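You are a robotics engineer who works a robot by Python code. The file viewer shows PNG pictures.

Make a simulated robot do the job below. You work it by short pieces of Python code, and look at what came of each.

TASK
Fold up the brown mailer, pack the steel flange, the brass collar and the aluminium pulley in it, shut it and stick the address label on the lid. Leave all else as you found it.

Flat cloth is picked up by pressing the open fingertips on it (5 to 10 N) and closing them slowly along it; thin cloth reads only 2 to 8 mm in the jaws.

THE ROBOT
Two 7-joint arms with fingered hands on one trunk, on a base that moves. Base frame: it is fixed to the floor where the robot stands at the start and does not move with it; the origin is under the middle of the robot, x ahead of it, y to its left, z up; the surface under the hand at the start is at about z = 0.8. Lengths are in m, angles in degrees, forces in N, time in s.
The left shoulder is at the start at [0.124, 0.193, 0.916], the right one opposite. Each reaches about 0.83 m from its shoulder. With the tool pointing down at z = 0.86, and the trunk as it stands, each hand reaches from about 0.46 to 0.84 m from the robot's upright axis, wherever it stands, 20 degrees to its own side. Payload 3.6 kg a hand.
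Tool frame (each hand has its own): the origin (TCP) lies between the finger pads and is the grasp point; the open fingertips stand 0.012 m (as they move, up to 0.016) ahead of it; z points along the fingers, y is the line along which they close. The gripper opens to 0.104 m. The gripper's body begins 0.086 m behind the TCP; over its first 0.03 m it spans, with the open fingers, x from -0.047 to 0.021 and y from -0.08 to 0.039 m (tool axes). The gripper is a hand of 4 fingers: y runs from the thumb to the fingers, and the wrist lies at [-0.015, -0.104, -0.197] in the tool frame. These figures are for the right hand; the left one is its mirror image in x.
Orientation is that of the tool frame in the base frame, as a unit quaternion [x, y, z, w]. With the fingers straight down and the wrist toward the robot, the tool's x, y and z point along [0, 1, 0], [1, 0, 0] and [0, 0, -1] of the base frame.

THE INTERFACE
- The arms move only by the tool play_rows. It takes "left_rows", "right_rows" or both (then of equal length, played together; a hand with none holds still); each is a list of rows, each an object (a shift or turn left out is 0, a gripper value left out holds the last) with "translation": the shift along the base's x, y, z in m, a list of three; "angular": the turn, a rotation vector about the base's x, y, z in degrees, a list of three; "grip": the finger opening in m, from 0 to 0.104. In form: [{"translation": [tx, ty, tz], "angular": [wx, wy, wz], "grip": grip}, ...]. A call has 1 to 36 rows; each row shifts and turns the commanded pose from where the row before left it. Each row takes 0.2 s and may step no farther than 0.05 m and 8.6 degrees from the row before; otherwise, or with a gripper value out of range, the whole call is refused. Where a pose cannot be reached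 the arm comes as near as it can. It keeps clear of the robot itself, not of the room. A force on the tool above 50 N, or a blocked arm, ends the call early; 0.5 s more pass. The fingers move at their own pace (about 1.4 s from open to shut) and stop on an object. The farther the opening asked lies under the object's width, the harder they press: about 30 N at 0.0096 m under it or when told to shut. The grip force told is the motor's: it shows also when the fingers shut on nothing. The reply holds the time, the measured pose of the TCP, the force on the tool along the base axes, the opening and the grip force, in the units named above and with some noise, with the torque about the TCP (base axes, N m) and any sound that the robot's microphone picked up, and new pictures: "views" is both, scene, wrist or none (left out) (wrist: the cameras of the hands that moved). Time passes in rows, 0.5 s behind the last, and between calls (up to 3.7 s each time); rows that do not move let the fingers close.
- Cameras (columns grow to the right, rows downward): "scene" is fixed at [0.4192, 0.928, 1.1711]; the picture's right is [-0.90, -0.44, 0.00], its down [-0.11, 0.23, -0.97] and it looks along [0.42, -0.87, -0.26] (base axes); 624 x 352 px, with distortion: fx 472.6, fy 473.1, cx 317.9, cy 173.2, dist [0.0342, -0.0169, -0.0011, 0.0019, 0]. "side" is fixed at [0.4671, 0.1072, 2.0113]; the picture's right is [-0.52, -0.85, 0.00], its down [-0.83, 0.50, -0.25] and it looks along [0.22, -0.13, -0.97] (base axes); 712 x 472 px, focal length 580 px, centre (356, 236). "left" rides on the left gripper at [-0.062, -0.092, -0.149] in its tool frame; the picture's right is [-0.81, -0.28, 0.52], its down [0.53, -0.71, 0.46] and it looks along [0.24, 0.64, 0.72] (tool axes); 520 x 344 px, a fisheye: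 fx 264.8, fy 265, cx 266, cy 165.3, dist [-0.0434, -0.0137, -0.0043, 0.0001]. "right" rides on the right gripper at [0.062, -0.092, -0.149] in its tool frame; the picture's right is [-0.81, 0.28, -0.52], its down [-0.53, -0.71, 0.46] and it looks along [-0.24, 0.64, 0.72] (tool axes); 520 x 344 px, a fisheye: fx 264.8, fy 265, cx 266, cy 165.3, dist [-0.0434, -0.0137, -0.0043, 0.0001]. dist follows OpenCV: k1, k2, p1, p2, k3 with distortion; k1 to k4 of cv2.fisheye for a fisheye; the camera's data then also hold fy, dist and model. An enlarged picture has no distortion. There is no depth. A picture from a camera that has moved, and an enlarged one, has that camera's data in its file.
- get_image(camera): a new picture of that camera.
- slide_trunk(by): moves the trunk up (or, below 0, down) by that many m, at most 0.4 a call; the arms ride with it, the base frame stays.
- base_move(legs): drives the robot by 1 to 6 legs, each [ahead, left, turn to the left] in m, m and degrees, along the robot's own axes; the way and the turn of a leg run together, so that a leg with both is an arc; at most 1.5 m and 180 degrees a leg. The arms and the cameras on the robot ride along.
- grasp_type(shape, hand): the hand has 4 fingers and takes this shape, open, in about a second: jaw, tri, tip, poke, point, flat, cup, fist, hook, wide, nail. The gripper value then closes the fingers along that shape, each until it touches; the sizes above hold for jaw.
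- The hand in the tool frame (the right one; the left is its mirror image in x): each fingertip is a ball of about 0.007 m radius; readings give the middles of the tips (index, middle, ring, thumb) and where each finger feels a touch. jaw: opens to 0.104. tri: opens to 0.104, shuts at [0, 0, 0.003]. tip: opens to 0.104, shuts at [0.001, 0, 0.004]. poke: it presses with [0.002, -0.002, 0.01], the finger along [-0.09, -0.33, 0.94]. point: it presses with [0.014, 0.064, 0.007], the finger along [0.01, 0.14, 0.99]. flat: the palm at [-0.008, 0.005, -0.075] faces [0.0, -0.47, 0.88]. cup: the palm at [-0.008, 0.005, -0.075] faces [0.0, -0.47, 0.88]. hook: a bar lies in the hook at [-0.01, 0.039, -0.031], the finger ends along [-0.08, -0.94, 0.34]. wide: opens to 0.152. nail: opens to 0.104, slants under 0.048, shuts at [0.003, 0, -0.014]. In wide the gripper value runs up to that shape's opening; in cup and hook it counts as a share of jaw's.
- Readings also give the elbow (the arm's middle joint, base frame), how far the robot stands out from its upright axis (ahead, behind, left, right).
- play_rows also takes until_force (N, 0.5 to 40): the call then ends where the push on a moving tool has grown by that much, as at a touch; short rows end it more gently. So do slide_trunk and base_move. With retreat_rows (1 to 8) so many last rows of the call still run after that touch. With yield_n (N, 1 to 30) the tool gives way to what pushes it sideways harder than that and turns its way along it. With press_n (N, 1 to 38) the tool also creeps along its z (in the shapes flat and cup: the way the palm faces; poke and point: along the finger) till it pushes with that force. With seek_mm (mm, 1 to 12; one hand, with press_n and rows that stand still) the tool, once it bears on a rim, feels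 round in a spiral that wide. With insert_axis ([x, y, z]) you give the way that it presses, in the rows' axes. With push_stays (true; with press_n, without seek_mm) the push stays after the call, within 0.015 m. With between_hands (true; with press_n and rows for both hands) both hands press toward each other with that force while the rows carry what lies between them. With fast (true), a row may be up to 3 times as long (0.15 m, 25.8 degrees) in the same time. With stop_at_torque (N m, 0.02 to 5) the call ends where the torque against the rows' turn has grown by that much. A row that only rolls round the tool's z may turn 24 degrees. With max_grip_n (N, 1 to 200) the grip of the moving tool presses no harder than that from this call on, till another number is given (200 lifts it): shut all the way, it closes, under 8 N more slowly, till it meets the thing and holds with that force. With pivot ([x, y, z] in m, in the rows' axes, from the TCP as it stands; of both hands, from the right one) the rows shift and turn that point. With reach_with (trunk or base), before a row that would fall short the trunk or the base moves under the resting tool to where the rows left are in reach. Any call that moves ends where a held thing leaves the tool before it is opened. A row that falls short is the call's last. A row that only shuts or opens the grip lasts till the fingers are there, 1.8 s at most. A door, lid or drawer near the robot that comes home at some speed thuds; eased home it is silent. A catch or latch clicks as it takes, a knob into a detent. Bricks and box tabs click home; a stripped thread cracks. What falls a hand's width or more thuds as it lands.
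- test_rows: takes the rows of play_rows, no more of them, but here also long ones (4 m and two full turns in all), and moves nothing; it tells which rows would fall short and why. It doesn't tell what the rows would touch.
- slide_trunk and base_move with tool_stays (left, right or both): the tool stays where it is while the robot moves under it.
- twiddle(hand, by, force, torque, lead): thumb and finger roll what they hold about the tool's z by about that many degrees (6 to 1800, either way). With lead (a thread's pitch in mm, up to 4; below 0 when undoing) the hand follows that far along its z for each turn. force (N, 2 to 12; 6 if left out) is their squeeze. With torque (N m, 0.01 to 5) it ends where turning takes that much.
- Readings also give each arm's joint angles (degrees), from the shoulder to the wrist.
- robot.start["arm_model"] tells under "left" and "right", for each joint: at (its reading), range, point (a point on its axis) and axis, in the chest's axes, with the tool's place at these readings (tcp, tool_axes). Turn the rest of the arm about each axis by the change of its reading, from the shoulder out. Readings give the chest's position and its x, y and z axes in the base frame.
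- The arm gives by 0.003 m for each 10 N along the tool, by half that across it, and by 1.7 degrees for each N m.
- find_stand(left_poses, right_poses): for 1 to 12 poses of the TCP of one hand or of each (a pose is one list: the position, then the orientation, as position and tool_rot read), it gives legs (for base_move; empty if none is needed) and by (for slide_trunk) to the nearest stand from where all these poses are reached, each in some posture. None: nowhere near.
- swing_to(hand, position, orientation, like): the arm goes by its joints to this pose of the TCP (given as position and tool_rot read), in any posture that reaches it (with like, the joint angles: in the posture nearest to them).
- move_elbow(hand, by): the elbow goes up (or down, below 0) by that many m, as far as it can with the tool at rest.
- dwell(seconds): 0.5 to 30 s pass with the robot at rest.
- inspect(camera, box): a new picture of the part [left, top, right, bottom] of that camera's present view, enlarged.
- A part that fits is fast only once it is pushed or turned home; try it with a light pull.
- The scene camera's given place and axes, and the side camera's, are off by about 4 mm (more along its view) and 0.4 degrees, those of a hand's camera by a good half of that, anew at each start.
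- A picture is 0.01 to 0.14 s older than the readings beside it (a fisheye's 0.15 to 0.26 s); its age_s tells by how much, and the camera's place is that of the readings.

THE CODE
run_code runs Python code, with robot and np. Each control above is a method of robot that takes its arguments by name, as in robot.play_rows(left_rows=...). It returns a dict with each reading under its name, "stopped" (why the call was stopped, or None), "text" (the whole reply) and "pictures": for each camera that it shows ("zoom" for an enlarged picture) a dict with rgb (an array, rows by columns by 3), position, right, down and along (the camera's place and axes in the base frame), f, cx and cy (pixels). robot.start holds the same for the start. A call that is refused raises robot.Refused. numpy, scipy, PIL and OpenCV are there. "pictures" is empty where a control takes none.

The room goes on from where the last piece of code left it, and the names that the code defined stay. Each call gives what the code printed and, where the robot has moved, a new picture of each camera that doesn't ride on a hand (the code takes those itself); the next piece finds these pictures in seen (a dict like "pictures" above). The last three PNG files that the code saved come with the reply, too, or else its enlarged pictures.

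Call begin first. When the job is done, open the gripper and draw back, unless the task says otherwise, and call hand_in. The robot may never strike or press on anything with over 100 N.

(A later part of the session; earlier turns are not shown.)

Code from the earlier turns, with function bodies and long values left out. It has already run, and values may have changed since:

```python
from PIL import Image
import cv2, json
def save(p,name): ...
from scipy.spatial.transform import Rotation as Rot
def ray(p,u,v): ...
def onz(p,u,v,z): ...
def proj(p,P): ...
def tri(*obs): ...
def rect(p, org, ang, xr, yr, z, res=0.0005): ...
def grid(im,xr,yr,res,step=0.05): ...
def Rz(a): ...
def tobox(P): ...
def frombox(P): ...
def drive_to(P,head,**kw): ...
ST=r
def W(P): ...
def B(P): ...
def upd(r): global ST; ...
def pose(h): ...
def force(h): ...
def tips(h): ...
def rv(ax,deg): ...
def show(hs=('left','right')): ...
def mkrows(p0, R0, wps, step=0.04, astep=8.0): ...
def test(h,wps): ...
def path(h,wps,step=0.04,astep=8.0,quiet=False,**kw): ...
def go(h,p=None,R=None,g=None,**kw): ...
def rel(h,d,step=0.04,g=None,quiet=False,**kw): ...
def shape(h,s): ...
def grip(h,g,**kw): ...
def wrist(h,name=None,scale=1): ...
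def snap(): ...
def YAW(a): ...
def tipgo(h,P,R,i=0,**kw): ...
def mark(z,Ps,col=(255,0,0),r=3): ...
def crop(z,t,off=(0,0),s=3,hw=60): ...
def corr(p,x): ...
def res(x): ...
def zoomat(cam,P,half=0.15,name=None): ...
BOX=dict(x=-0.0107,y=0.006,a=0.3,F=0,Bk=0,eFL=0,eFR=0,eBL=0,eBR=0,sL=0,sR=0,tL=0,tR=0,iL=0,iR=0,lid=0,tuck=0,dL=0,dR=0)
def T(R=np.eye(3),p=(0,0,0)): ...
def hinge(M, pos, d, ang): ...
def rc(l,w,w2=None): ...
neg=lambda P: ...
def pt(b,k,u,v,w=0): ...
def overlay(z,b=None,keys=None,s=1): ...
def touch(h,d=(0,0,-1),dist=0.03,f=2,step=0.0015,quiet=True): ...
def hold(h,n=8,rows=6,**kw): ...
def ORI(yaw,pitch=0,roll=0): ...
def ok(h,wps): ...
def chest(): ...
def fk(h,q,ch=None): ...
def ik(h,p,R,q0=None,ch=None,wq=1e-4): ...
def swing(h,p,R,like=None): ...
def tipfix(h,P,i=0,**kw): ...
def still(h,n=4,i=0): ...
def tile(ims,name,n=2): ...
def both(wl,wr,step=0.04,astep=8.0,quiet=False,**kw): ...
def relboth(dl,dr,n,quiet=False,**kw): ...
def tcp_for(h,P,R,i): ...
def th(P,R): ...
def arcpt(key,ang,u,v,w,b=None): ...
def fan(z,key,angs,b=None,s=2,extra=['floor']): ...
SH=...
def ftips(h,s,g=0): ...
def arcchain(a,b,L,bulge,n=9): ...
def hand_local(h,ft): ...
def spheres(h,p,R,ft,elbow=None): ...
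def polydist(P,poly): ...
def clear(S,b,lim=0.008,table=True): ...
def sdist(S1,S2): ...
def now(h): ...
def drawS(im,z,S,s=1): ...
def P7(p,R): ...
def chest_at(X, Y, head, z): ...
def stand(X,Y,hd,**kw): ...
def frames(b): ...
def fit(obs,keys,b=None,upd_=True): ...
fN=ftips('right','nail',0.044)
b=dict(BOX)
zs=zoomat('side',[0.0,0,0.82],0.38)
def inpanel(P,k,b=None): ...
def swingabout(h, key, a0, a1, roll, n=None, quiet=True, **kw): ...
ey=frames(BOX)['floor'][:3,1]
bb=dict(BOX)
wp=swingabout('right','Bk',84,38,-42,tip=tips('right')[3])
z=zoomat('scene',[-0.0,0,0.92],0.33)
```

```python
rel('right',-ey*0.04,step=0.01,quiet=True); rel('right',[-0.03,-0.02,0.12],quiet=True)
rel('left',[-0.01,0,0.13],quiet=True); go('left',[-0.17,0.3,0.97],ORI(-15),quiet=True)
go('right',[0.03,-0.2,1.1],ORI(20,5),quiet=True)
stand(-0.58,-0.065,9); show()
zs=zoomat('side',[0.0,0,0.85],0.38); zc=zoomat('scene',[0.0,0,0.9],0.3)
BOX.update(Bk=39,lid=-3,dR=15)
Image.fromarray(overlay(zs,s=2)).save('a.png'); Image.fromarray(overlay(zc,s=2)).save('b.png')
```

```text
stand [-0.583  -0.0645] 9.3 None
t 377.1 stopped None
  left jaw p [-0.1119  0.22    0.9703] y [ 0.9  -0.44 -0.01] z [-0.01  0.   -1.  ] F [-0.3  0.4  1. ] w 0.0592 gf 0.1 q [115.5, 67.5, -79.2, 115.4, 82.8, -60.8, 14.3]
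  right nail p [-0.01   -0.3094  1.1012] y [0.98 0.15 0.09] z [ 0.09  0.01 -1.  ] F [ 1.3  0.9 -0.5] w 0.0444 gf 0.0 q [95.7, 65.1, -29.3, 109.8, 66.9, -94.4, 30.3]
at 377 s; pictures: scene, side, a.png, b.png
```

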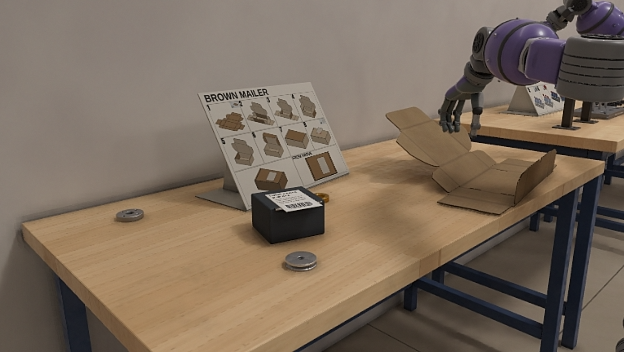

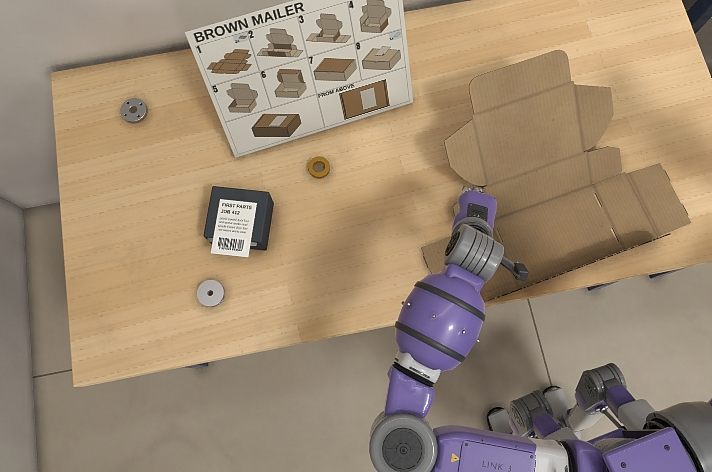

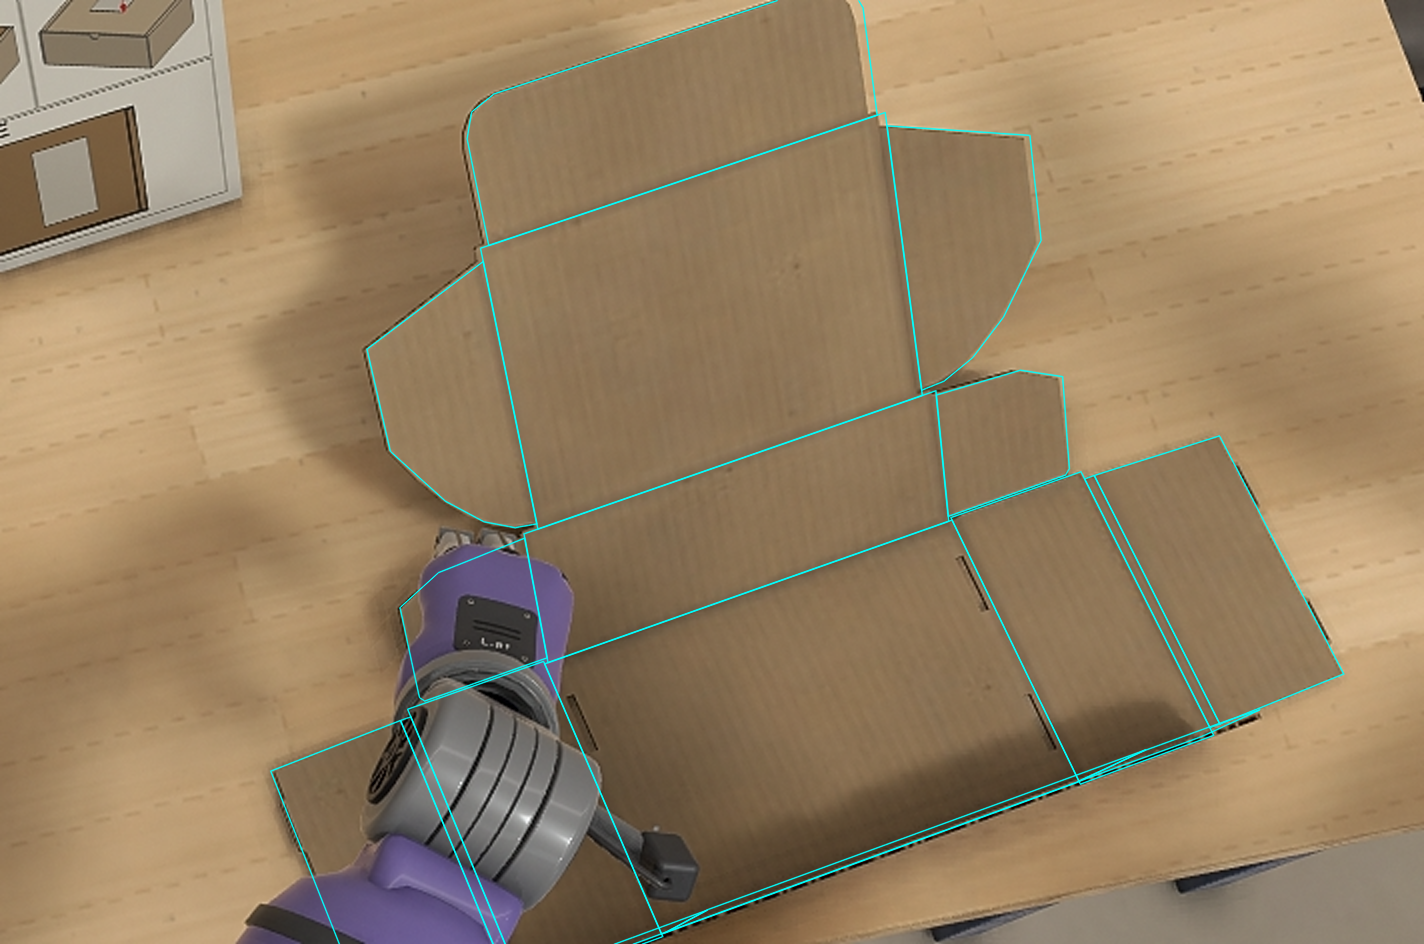

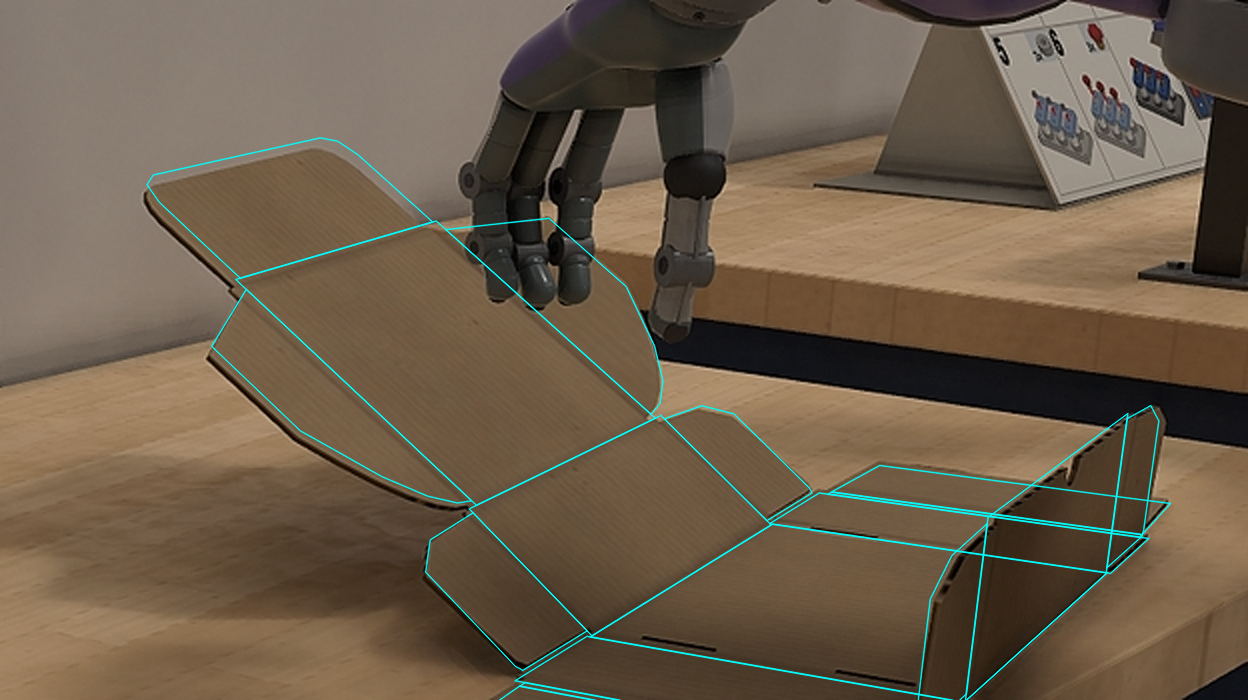

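```python
BOX.update(Bk=38,lid=-3.5,F=87.5,dR=14)
def BO(yaw,pitch=0,roll=0): return ORI(BOX['a']+yaw,pitch,roll)
def bp(x,y,z): 
    P=pt(BOX,'floor',x,y); P[2]=z; return P
IXN=np.array([0.0015,0.029,-0.014])
def at(P,R,tl): return (np.array(P)-R@np.array(tl),R)
def mod(**k):
    b=dict(BOX); b.update(k); return b
HL=(bp(-0.02,0.247,0.8145),BO(-30))
for Bk,lid in ((60,5),(90,8),(110,10),(128,15)):
    q,e1,e2=ik('left',*HL); el=fk('left',q)[2][3]
    print(clear(spheres('left',*HL,ftips('left','jaw',0.066),el),mod(Bk=Bk,lid=lid),0.015,False))
def lidwp(Bk,lid,tk=2,u=0.058,w=-0.0085):
    b=mod(Bk=Bk,lid=lid,tuck=tk); tot=Bk+lid
    return at(pt(b,'tuck',u,0.0,w),BO(0,np.interp(tot,[35,90,146],[10,-10,-38])),IXN),b
for Bk,lid,tk in ((38,-3.5,0),(60,5,2),(90,8,2),(110,10,2),(128,12,2)):
    w,b=lidwp(Bk,lid,tk); q,e1,e2=ik('right',*w); el=fk('right',q)[2][3]; print(Bk,w[0],q.round(),round(e1,3),clear(spheres('right',*w,fN,el),b))
grip('left',0.066)
path('left',[(HL[0]+[0,0,0.08],HL[1]),(HL[0]+[0,0,0.01],HL[1])],quiet=True); touch('left',f=2.5); hold('left',14)
w0,_=lidwp(38,-3.5,0,u=0.09,w=-0.016); w1,_=lidwp(38,-3.5,0,u=0.06,w=-0.014)
wp=[(w0[0]+[0,0,0.07],w0[1]),w0,w1]
if ok('right',wp+[lidwp(a,8)[0] for a in range(45,130,10)]):
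    path('right',wp[:2],step=0.03,quiet=True); path('right',wp[2:],step=0.006,quiet=True); still('right')
zc=zoomat('scene',tips('right')[0],0.12,'a.png')
```

```text
iL/idxtip:1 iL/midtip:1 iL/thtip:2 iL/ringtip:5 tL/idxtip:8 iL/mid:11 iL/idx:11 sL/idxtip:13 iL/th:13 tL/idx:15
iL/idxtip:1 iL/midtip:1 iL/thtip:2 iL/ringtip:5 tL/idxtip:8 iL/mid:11 iL/idx:11 sL/idxtip:13 iL/th:13 tL/idx:15
iL/idxtip:1 iL/midtip:1 iL/thtip:2 iL/ringtip:5 tL/idxtip:8 iL/mid:11 iL/idx:11 sL/idxtip:13 iL/th:13 tL/idx:15
iL/idxtip:1 iL/midtip:1 iL/thtip:2 iL/ringtip:5 tL/idxtip:8 iL/mid:11 iL/idx:11 sL/idxtip:13 iL/th:13 tL/idx:15
38 [0.1668 0.0501 0.9442] [106.   2. -59.  47.  28. -64.  42.] 0.0 tuck/idx:-2 tuck/idxtip:0 tuck/mid:2
60 [0.0583 0.0328 1.046 ] [112.  10. -56.  74.  42. -96.  48.] 0.0 tuck/mid:-4 tuck/idxtip:0 tuck/ring:1 tuck/idx:7
90 [-0.1003  0.0074  1.0849] [ 122.   19.  -62.  100.   72. -113.   73.] 0.0 tuck/idxtip:0 tuck/mid:1 tuck/ring:8
110 [-0.2041 -0.0092  1.0622] [ 123.   22.  -65.  115.   91. -113.   91.] 0.0 tuck/idxtip:0
128 [-0.2822 -0.0216  1.0101] [ 113.   22.  -64.  127.   97. -113.  104.] 0.0 tuck/idxtip:0 tuck/idx:5
left w 0.0655 gf 0.1 [[-0.0052, 0.0402, 0.0038], [0.0109, 0.04, 0.0033], [0.0283, 0.0398, 0.0011], [0.0007, -0.0411, 0.0028]]
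t 383.8 stopped None
  left jaw p [-0.1824  0.2463  0.8142] y [ 0.93 -0.36  0.01] z [ 0.01 -0.   -1.  ] F [-1.5 -0.2 15.5] w 0.0647 gf 0.1 q [93.3, 78.2, -87.4, 123.3, 54.9, -38.7, 27.5]
  >> left_mean force: [-0.07, 0.59, 11.61] | left_still pressing with: 14 | left_touch: [-, [0.0088, 0.0391, 0.0113], -, [-0.0037, -0.0478, 0.011]] | right_mean force: [0.16, 0.19, -0.06] | left joints allow a turn about the tool's z of: [200.0, -140.0]
every row is in reach
meanF [ 7.15 -1.81  4.1 ] tip [0.1975 0.0535 0.964 ] tool tip [0.0001, 0.0291, -0.0142] [[-0.0017, 0.0249, -0.0065], None, None, None]
at 393 s; pictures: scene, side, a.png
```

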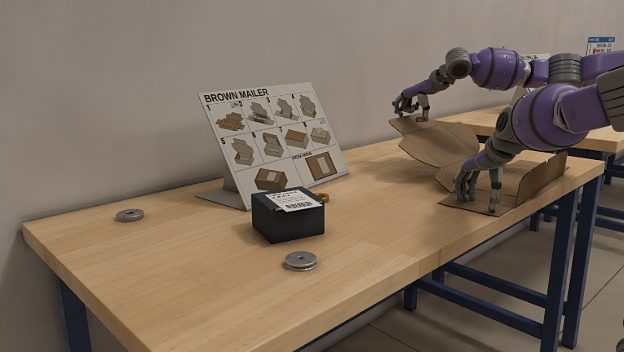

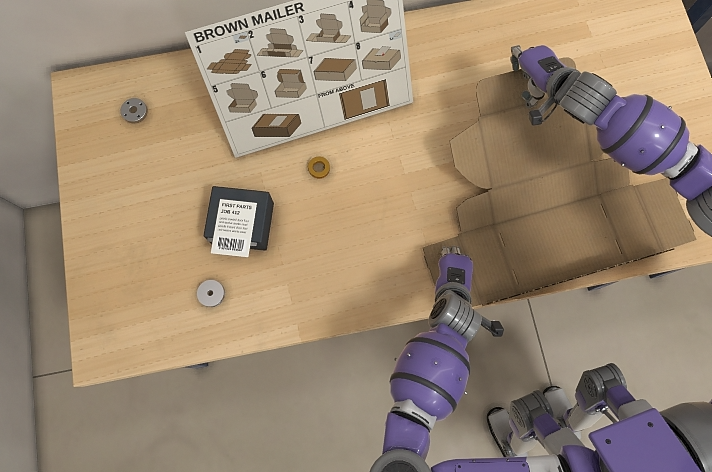

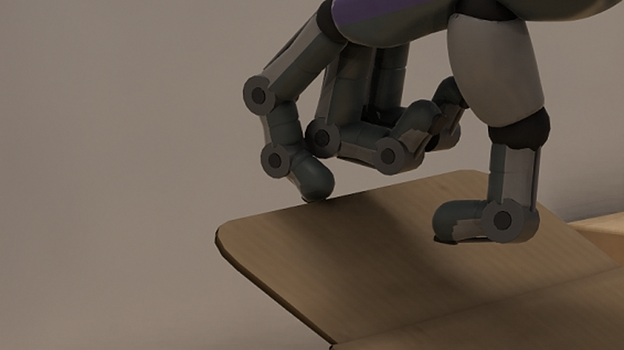

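```python
rel('right',[0.012,0,0.02],step=0.004,quiet=True); rel('right',[0.0,0,0.06],step=0.02,quiet=True); still('right')
zs=zoomat('side',[0.0,0,0.85],0.38); zc=zoomat('scene',[0.0,0,0.9],0.3)
Image.fromarray(overlay(zs,s=2)).save('a.png'); Image.fromarray(overlay(zc,s=2)).save('b.png'); show()
```

```text
meanF [ 0.14  0.02 -0.01] tip [0.2087 0.0549 1.0418] tool tip [0.0001, 0.0291, -0.0142] None 
t 397.4 stopped None
  left jaw p [-0.1828  0.2464  0.8145] y [ 0.93 -0.36  0.  ] z [ 0. -0. -1.] F [-1.6  1.7 13.8] w 0.0629 gf 0.6 q [93.4, 78.3, -87.3, 123.4, 55.6, -38.8, 26.7]
  right nail p [0.1829 0.0507 1.0226] y [0.97 0.15 0.18] z [ 0.18  0.03 -0.98] F [ 0.9 -0.  -0.4] w 0.0438 gf 0.0 q [117.6, -2.0, -61.6, 35.2, 37.6, -64.5, 36.8]
  >> left_mean force: [-1.7, 2.5, 13.54] | left_still pressing with: 14 | left_touch: [[-0.0098, 0.0391, 0.0112], [0.0093, 0.0371, 0.0116], -, [-0.0012, -0.0477, 0.0105]] | right_mean force: [0.14, -0.03, -0.01] | right joints allow a turn about the tool's z of: [20.0, -30.0]
at 397 s; pictures: scene, side, a.png, b.png
```

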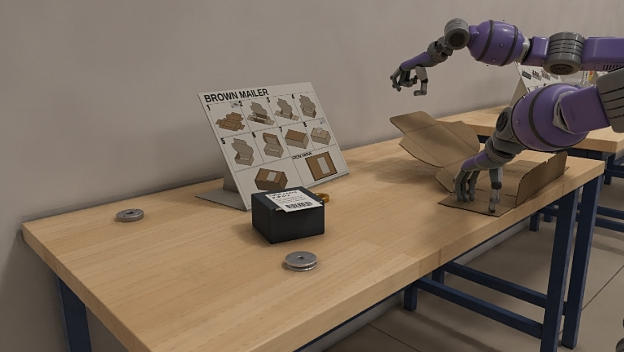

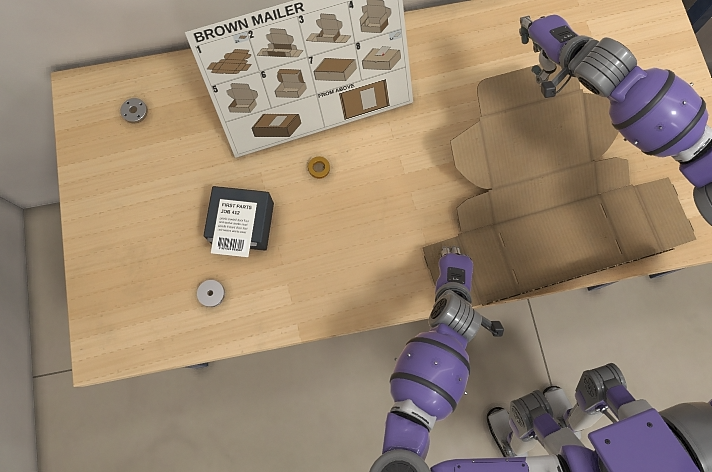

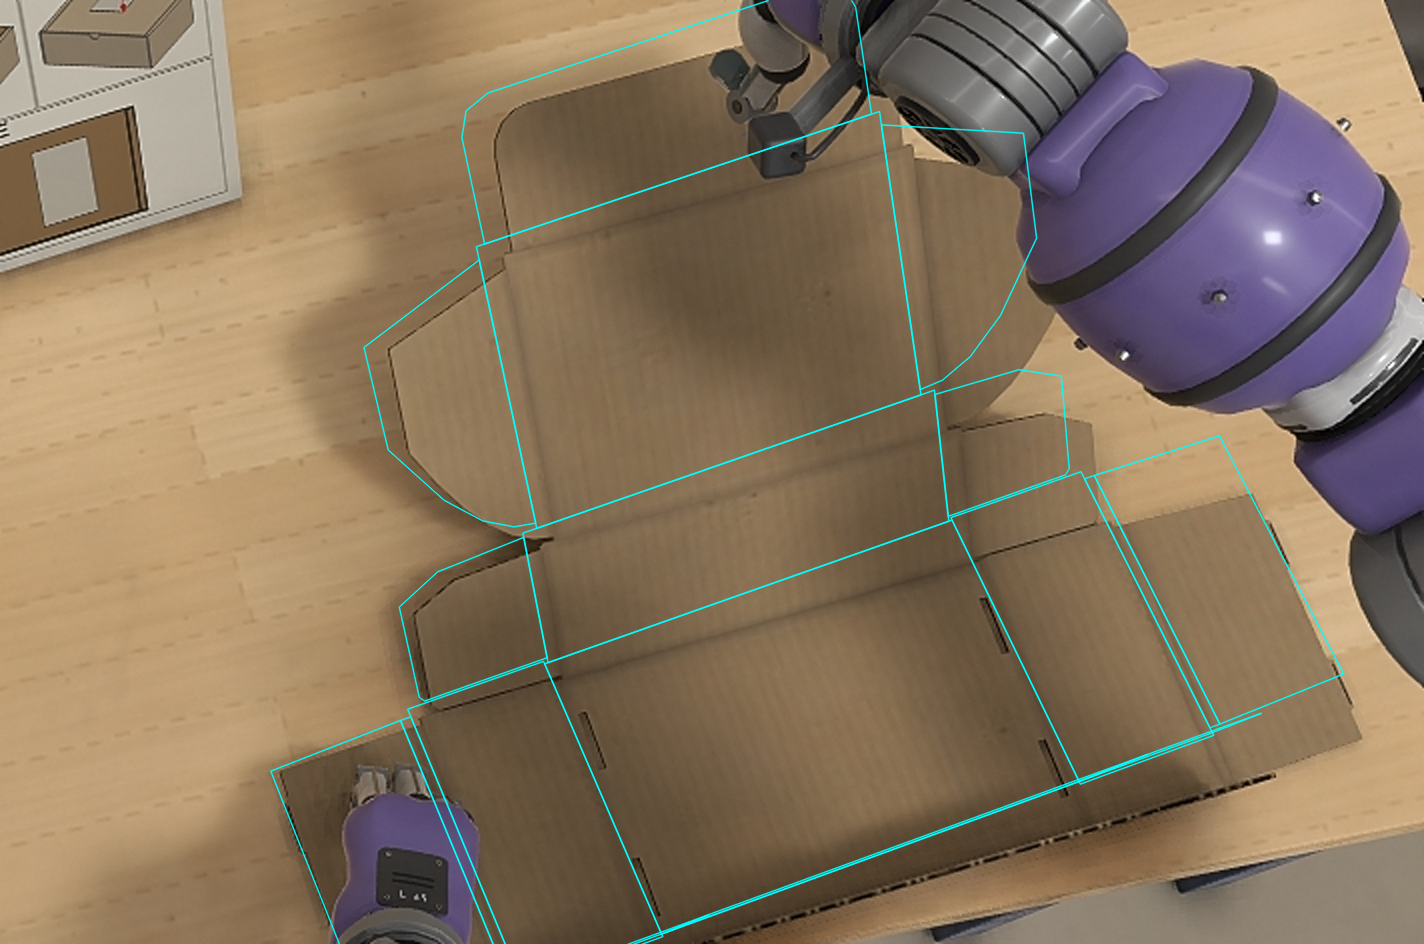

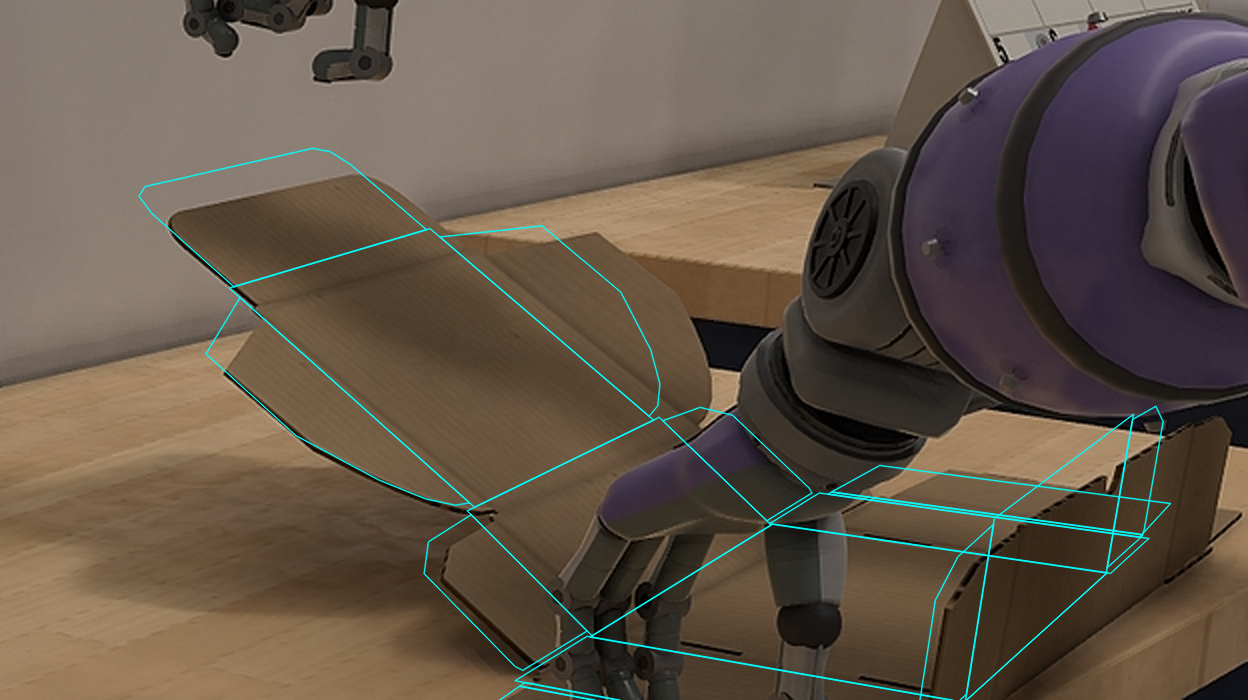

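```python
old=dict(BOX)
def lidwp(Bk,lid,tk=2,u=0.058,w=-0.0085,pit=None):
    b=mod(Bk=Bk,lid=lid,tuck=tk); tot=Bk+lid
    return at(pt(b,'tuck',u,0.0,w),BO(0,np.interp(tot,[35,90,146],[-5,-20,-40]) if pit is None else pit),IXN),b
def checkpath(h,wps,ft,b,lim=0.004,start=None):
    p0,R0=start or pose(h); out=[]
    for j,(p1,R1) in enumerate([w[:2] for w in wps]):
        R1=R0 if R1 is None else R1; p1=np.array(p1,float); w=Rot.from_matrix(R1@R0.T).as_rotvec(); n=max(2,int(np.linalg.norm(p1-p0)/0.008),int(np.linalg.norm(w)/0.1))
        for s in np.linspace(0,1,n+1)[1:]:
            c=clear(spheres(h,p0+(p1-p0)*s,Rot.from_rotvec(w*s).as_matrix()@R0,ft),b,lim)
            if c: out.append('wp%d %.2f %s'%(j,s,c))
        p0,R0=p1,R1
    print('\n'.join(out[:14]) if out else 'clear'); return not out
w0,_=lidwp(38,-3.5,0,u=0.09,w=-0.016,pit=10); checkpath('right',[w0],fN,old,start=(w0[0]+[0,0,0.07],w0[1]))
fit([(zs,2,1251,494,'iR',0.0765,0.0735),(zs,2,1361,739,'iR',0.0765,-0.0735),(zs,2,278,772,'iL',0.0765,-0.0735),(zs,2,975,558,'floor',0.079,-0.1225),(zs,2,560,678,'floor',0.079,0.1225),(zs,2,389,349,'dL',0.069,-0.124),(zs,2,504,256,'lid',0.155,0.1125),(zs,2,912,146,'lid',0.155,-0.1125),(zs,2,948,429,'lid',0,-0.1125),(zc,2,226,373,'dL',0.069,-0.124),(zc,2,494,513,'lid',0,0.1125),(zc,2,255,303,'lid',0.155,0.1125),(zc,2,597,233,'dR',0.069,0.124),(zc,2,172,220,'tuck',0.067,0.103)],['x','y','a','Bk','lid','dR','tuck'])
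w0,_=lidwp(BOX['Bk'],BOX['lid'],BOX['tuck'],u=0.098,w=-0.012,pit=-10); w1,_=lidwp(BOX['Bk'],BOX['lid'],BOX['tuck'],u=0.062,w=-0.014,pit=-10)
wp=[(w0[0]+[0,0,0.06],w0[1]),w0,w1]
checkpath('right',wp,fN,BOX); ok('right',wp)
```

```text
wp0 1.00 tuck/thtip:1
{'x': -0.1435, 'y': 0.004, 'a': 5.5457, 'Bk': 33.8948, 'lid': -1.8465, 'dR': 19.6507, 'tuck': 0.5562} [ 1.1 -1.   1.6 -0.3 -0.7 -0.4  1.2  1.8 -1.2  1.5 -0.9  0.  -0.1 -0.4  1.1 -1.1 -0.7  1.1 -1.2 -2.1  2.2  1.5 -0.5  1.  -0.2 -0.1 -2.9 -1.8]
wp2 0.75 tuck/mid:1
wp2 1.00 tuck/mid:-5 tuck/ring:1
right hand would fall short: row 1, 2, 3 (row 1: the arm is stretched; short by 0.013 m and 16.0 degrees; no clear posture reaches the last pose from here; it does with the base 0.1 m ahead and 0.0 to the left; it does with the tool turned by [15.0, -26.0, -4.0] degrees about the base axes; with reach_with the robot looks for a place from which the rows are in reach)
at 397 s; pictures: scene, side
```

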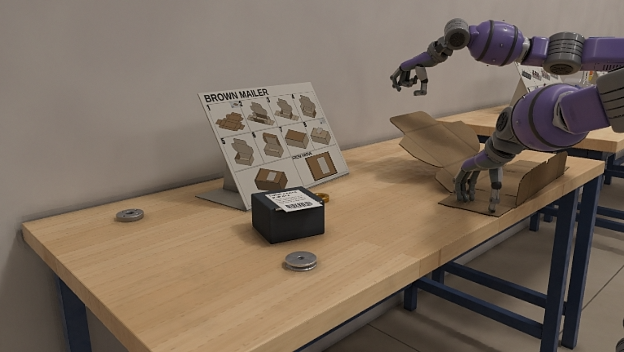

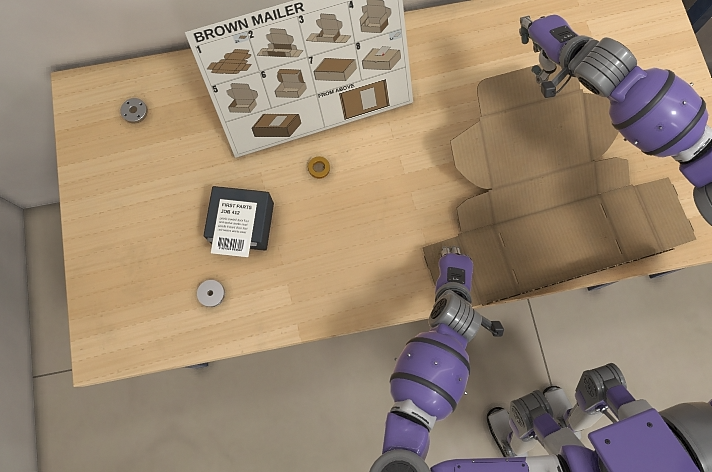

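```python
go('right',[0.1,0.02,1.05],BO(0,0),quiet=True)
shape('right','hook'); upd(robot.dwell(seconds=1)); print(ST['right_fingertips'],ST['right_grip_width'])
zc=zoomat('scene',pose('right')[0]+[0,0,0.05],0.15); a=drawS(cv2.resize(zc['rgb'],None,fx=2,fy=2),zc,now('right'),2)
Image.fromarray(a).save('a.png'); save(zc,'b.png')
```

```text
right hook [[0.0077, 0.0358, -0.0135], [-0.0089, 0.038, -0.0095], [-0.028, 0.0338, -0.0136], [0.0489, 0.0487, -0.0413]]
[[0.0079, 0.0334, -0.0157], [-0.0102, 0.0369, -0.0103], [-0.0278, 0.0311, -0.0162], [0.0489, 0.0487, -0.0413]] 0.0401
at 401 s; pictures: scene, side, a.png, b.png
```

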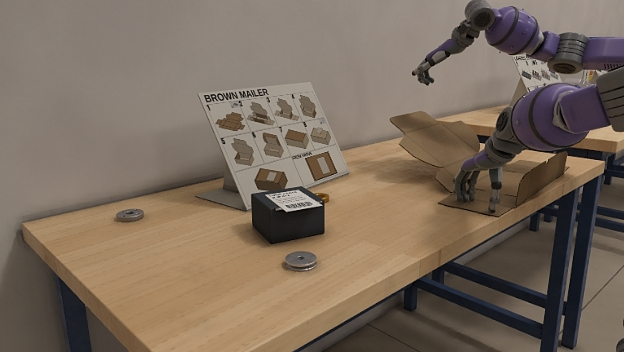

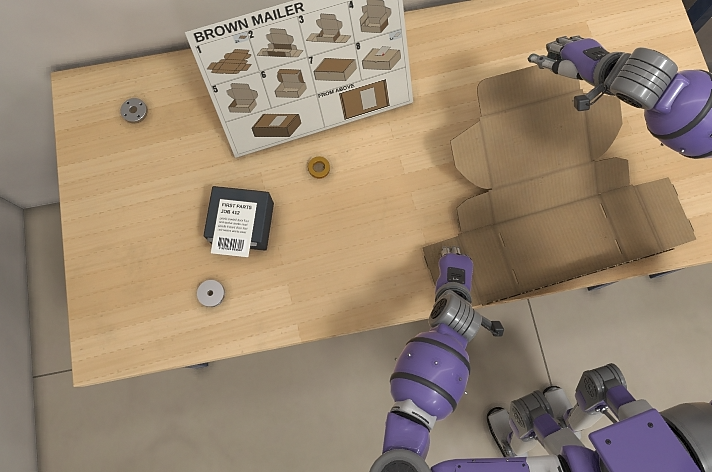

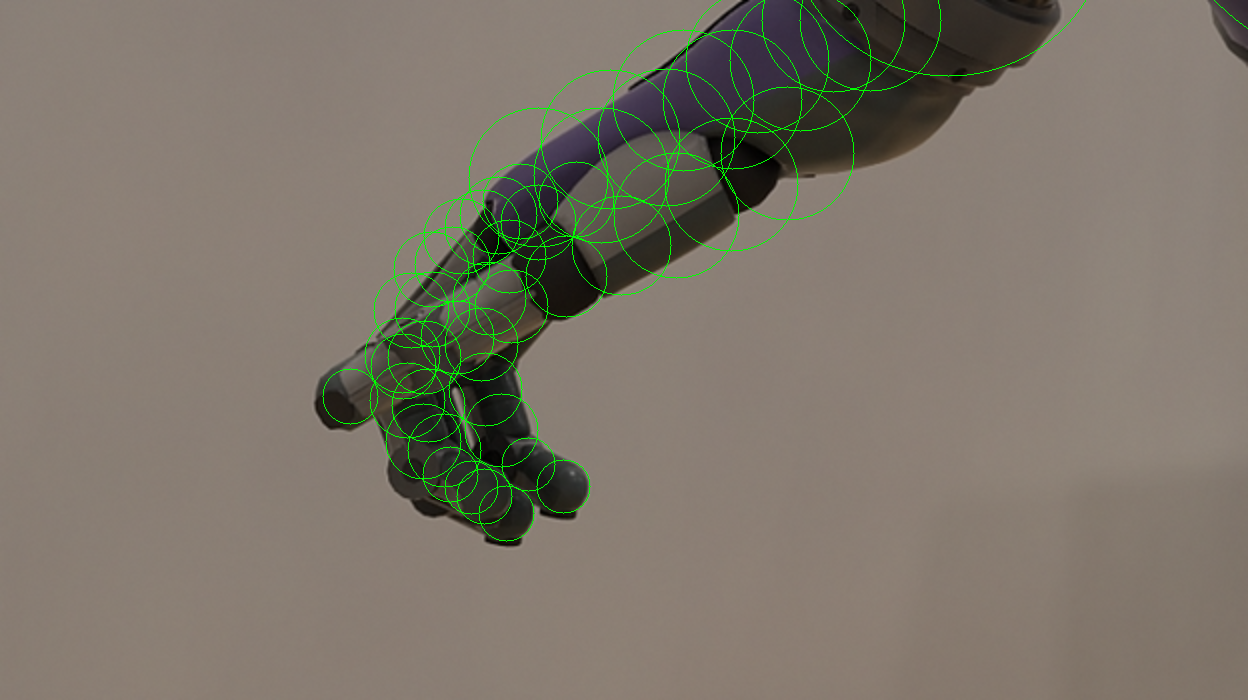

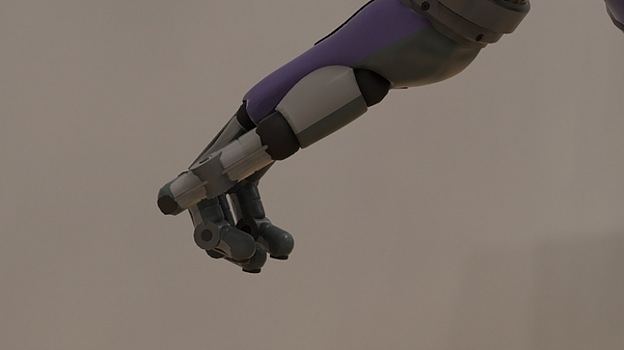

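```python
SH['hook']=lambda g:[[0.008,0.034,-0.015],[-0.01,0.037,-0.0105],[-0.028,0.032,-0.0155],[0.049,0.049,-0.041]]
fH=ftips('right','hook'); HK=np.array([-0.01,0.033,-0.0152])
def lidwp(Bk,lid,tk=2,u=0.060,w=-0.0085,pit=None):
    b=mod(Bk=Bk,lid=lid,tuck=tk); tot=Bk+lid
    return at(pt(b,'tuck',u,0.0,w),BO(0,np.interp(tot,[32,90,146],[5,-12,-40]) if pit is None else pit),HK),b
a=(BOX['Bk'],BOX['lid'],BOX['tuck'])
w0,_=lidwp(*a,u=0.096,w=-0.016); w1,_=lidwp(*a,u=0.063,w=-0.014)
wp=[(w0[0]+[0,0,0.06],w0[1]),w0,w1]
c=checkpath('right',wp,fH,BOX); 
for Bk,lid,tk in (a,(60,5,2),(90,8,2),(110,10,2),(128,12,2)):
    w,b=lidwp(Bk,lid,tk); q,e1,e2=ik('right',*w); el=fk('right',q)[2][3]; print(Bk,w[0],q.round(),round(e1,3),clear(spheres('right',*w,fH,el),b))
if ok('right',wp+[lidwp(x,8)[0] for x in range(45,130,10)]):
    path('right',wp[:1],quiet=True); path('right',wp[1:],step=0.005,until_force=2.5); still('right')
zc=zoomat('scene',tips('right')[0],0.12,'a.png')
```

```text
clear
33.89477039266225 [0.1529 0.0428 0.9343] [109.   3. -67.  47.  37. -68.  47.] 0.0 tuck/ring:-1 tuck/ringtip:-1 tuck/idx:1 tuck/idxtip:1 tuck/mid:5 tuck/midtip:6 tuck/thtip:7
60 [0.0354 0.0314 1.0489] [ 115.   11.  -61.   77.   48. -100.   55.] 0.0 tuck/ringtip:-1 tuck/idxtip:1 tuck/midtip:5 tuck/ring:7
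90 [-0.125   0.0158  1.0879] [ 125.   18.  -65.  102.   78. -113.   82.] 0.0 tuck/ringtip:-1 tuck/idxtip:1 tuck/midtip:2
110 [-0.2301  0.0056  1.0658] [ 125.   19.  -66.  116.   95. -113.  100.] 0.0 tuck/midtip:-2 tuck/ringtip:0 tuck/idxtip:0
128 [-0.309  -0.0021  1.0139] [ 118.   19.  -69.  127.  101. -107.  113.] 0.0 tuck/midtip:-5 tuck/idxtip:0 tuck/ringtip:0 tuck/mid:2 tuck/idx:5 tuck/ring:6
right hand would fall short: row 1, 2 (row 1: the arm is stretched; short by 0.01 m and 0.0 degrees; another posture of the arm reaches the last pose; with reach_with the robot looks for a place from which the rows are in reach)
at 401 s; pictures: scene, side, a.png
```

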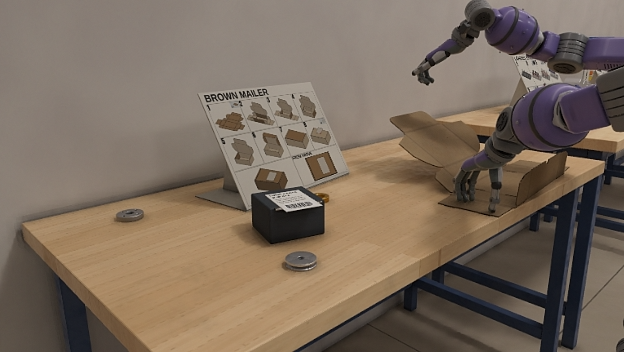

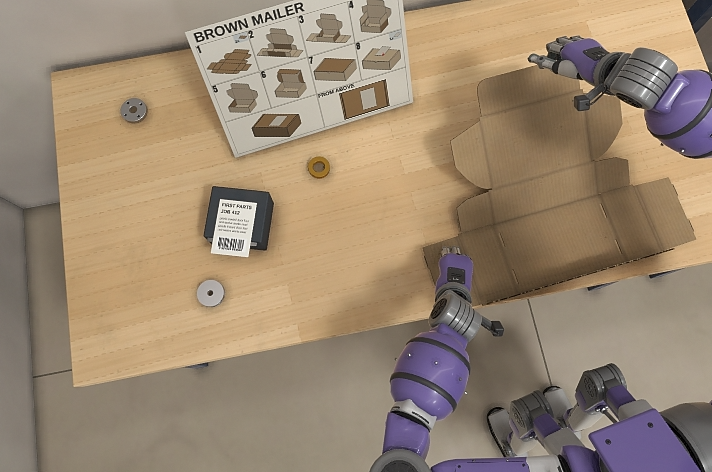

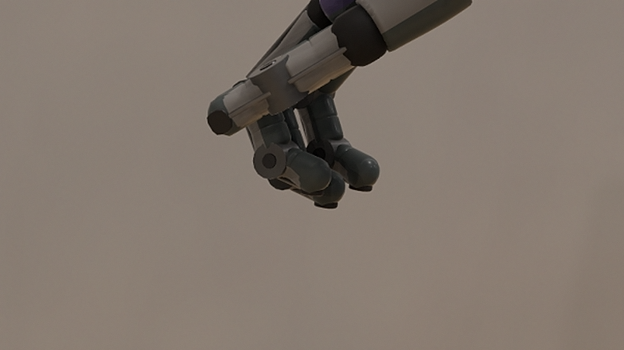

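```python
def lidwp(Bk,lid,tk=2,u=0.060,w=-0.0085,pit=None):
    b=mod(Bk=Bk,lid=lid,tuck=tk); tot=Bk+lid
    return at(pt(b,'tuck',u,-0.03,w),BO(0,np.interp(tot,[32,90,146],[9,-10,-38]) if pit is None else pit),HK),b
w0,_=lidwp(*a,u=0.094,w=-0.016); w1,_=lidwp(*a,u=0.064,w=-0.014)
wp=[(w0[0]+[0,0,0.06],w0[1]),w0,w1]
c=checkpath('right',wp,fH,BOX)
if ok('right',wp+[lidwp(x,8)[0] for x in range(45,130,10)]):
    path('right',wp[:1],quiet=True); path('right',wp[1:],step=0.005,until_force=2.5); still('right')
zc=zoomat('scene',tips('right')[0],0.12,'a.png')
```

```text
clear
every row is in reach
t 406.4 stopped None
  right hook p [0.1613 0.015  0.9293] y [0.98 0.1  0.16] z [ 0.16  0.01 -0.99] F [-1.5 -0.  -0.2] w 0.0401 gf 0.1 q [106.5, 9.4, -67.6, 55.3, 32.9, -66.1, 50.2]
  >> left_still pressing with: 14 | left_touch: [[-0.0096, 0.0394, 0.0113], [0.0082, 0.0373, 0.0105], -, [-0.0014, -0.0477, 0.0117]] | right joints allow a turn about the tool's z of: [40.0, -60.0]
meanF [-0.23  0.12  0.02] tip [0.1907 0.0264 0.95  ] tool tip [0.0079, 0.0334, -0.0157] None
at 407 s; pictures: scene, side, a.png
```

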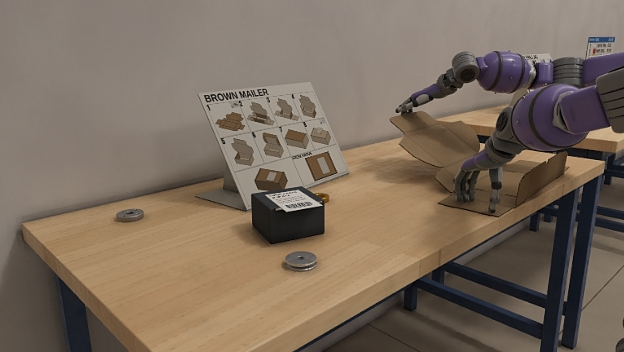

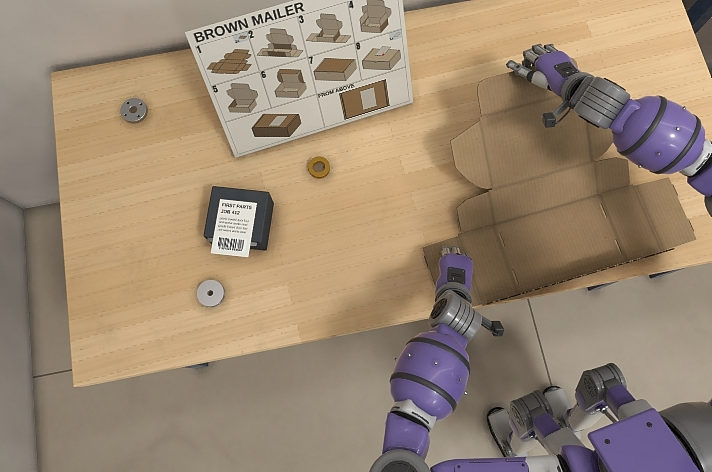

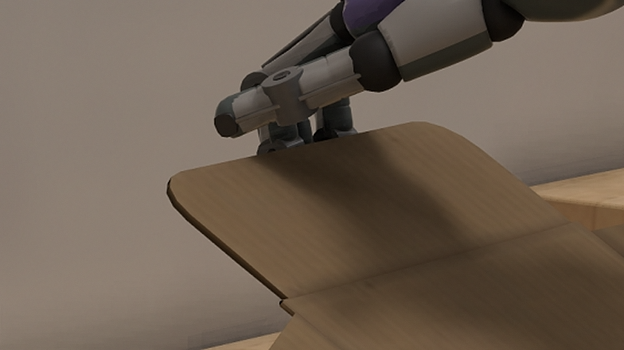

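```python
def lidseq(a0,a1,n,**k): return [lidwp(x,np.interp(x,[34,60,90],[-2,3,6]),2,**k)[0] for x in np.linspace(a0,a1,n+1)[1:]]
path('right',lidseq(34,60,12,u=0.062),quiet=True); still('right')
path('right',lidseq(60,95,14,u=0.059),quiet=True); still('right')
zc=zoomat('scene',[-0.1,0,0.95],0.32); Image.fromarray(overlay(zc,mod(Bk=95,lid=6,tuck=2),s=2)).save('b.png')
```

```text
meanF [ 0.24 -0.28 -0.21] tip [0.0809 0.0137 1.0605] tool tip [0.0079, 0.0334, -0.0157] [None, None, [-0.0284, 0.0261, -0.0191], None] 
meanF [ 0.89  0.17 -0.17] tip [-0.1044 -0.0041  1.0908] tool tip [0.0079, 0.0334, -0.0157] [None, None, [-0.0314, 0.0255, -0.0096], None]
at 415 s; pictures: scene, side, b.png
```

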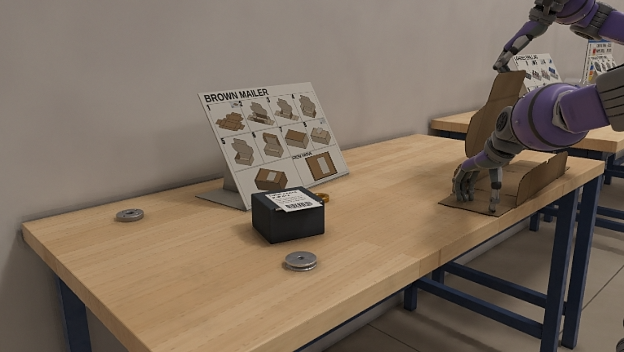

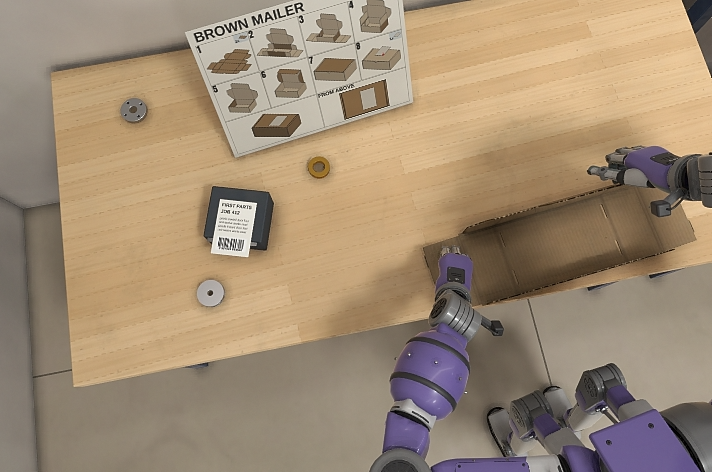

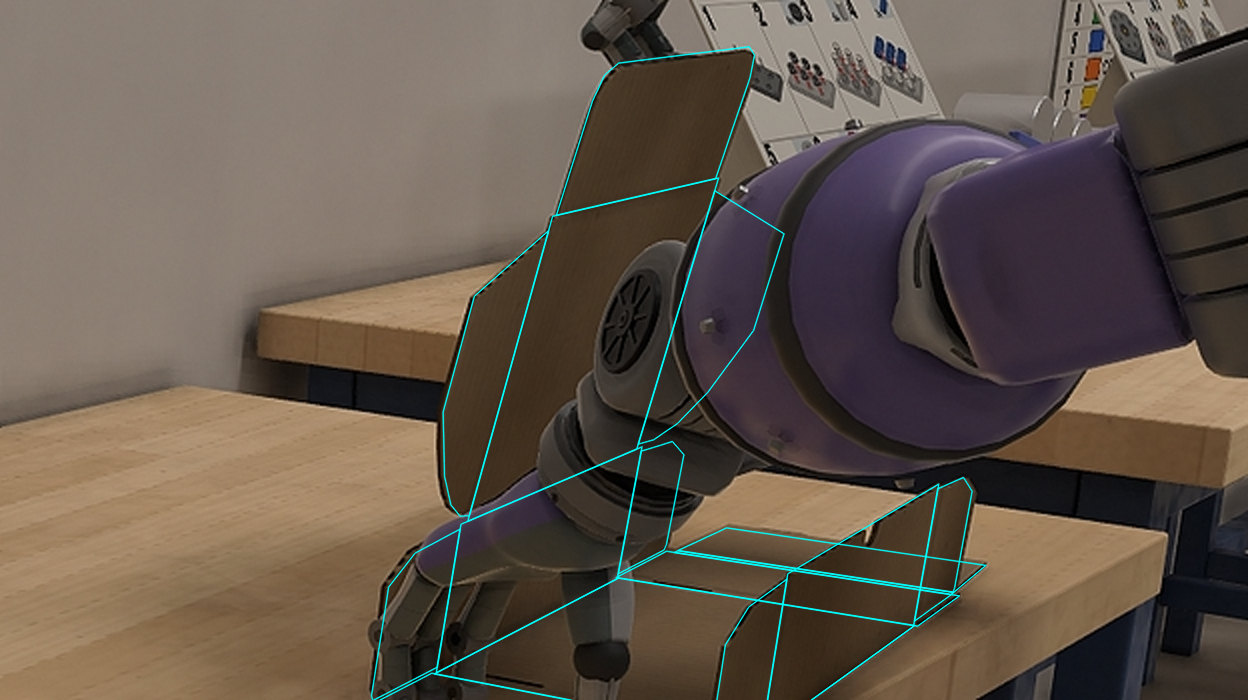

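```python
print(clear(now('left'),mod(Bk=124,lid=6),0.015,False))
path('right',lidseq(95,124,12,u=0.058,w=-0.011),quiet=True); still('right'); show('right')
zc=zoomat('scene',[-0.15,0,0.93],0.32); Image.fromarray(overlay(zc,mod(Bk=124,lid=6,tuck=2),s=2)).save('a.png')
path('right',lidseq(124,76,14,u=0.059),quiet=True); still('right')
zc=zoomat('scene',[-0.1,0,0.95],0.32); Image.fromarray(overlay(zc,mod(Bk=89,lid=0,tuck=0),s=2)).save('b.png')
```

```text
iL/idxtip:0 iL/thtip:1 iL/midtip:2 iL/ringtip:3 tL/idxtip:8 iL/idx:11 iL/mid:12 iL/th:12 iL/ring:14 sL/idxtip:14
meanF [0.24 0.06 0.61] tip [-0.2374 -0.0179  1.037 ] tool tip [0.0079, 0.0334, -0.0157] [None, [-0.0078, 0.0329, -0.0028], None, None] 
t 419.8 stopped None
  right hook p [-0.2733 -0.0291  1.0403] y [ 0.86  0.08 -0.5 ] z [-0.5  -0.05 -0.86] F [ 0.9 -0.1  0.5] w 0.0398 gf 0.0 q [135.8, 28.2, -80.1, 127.2, 105.2, -97.0, 104.5]
  >> left_mean force: [-1.2, 0.7, 14.4] | left_still pressing with: 14 | left_touch: [[-0.0098, 0.0409, 0.0111], [0.0093, 0.0379, 0.0111], -, [-0.0015, -0.0467, 0.0111]] | right_mean force: [0.24, -0.03, 0.61] | right_touch: [-, [-0.0078, 0.0329, -0.0028], -, -] | right joints allow a turn about the tool's z of: [110.0, -240.0]
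meanF [-0.01 -0.04  0.26] tip [-0.0008  0.0054  1.0869] tool tip [0.0079, 0.0334, -0.0157] None
at 424 s; pictures: scene, side, a.png, b.png
```

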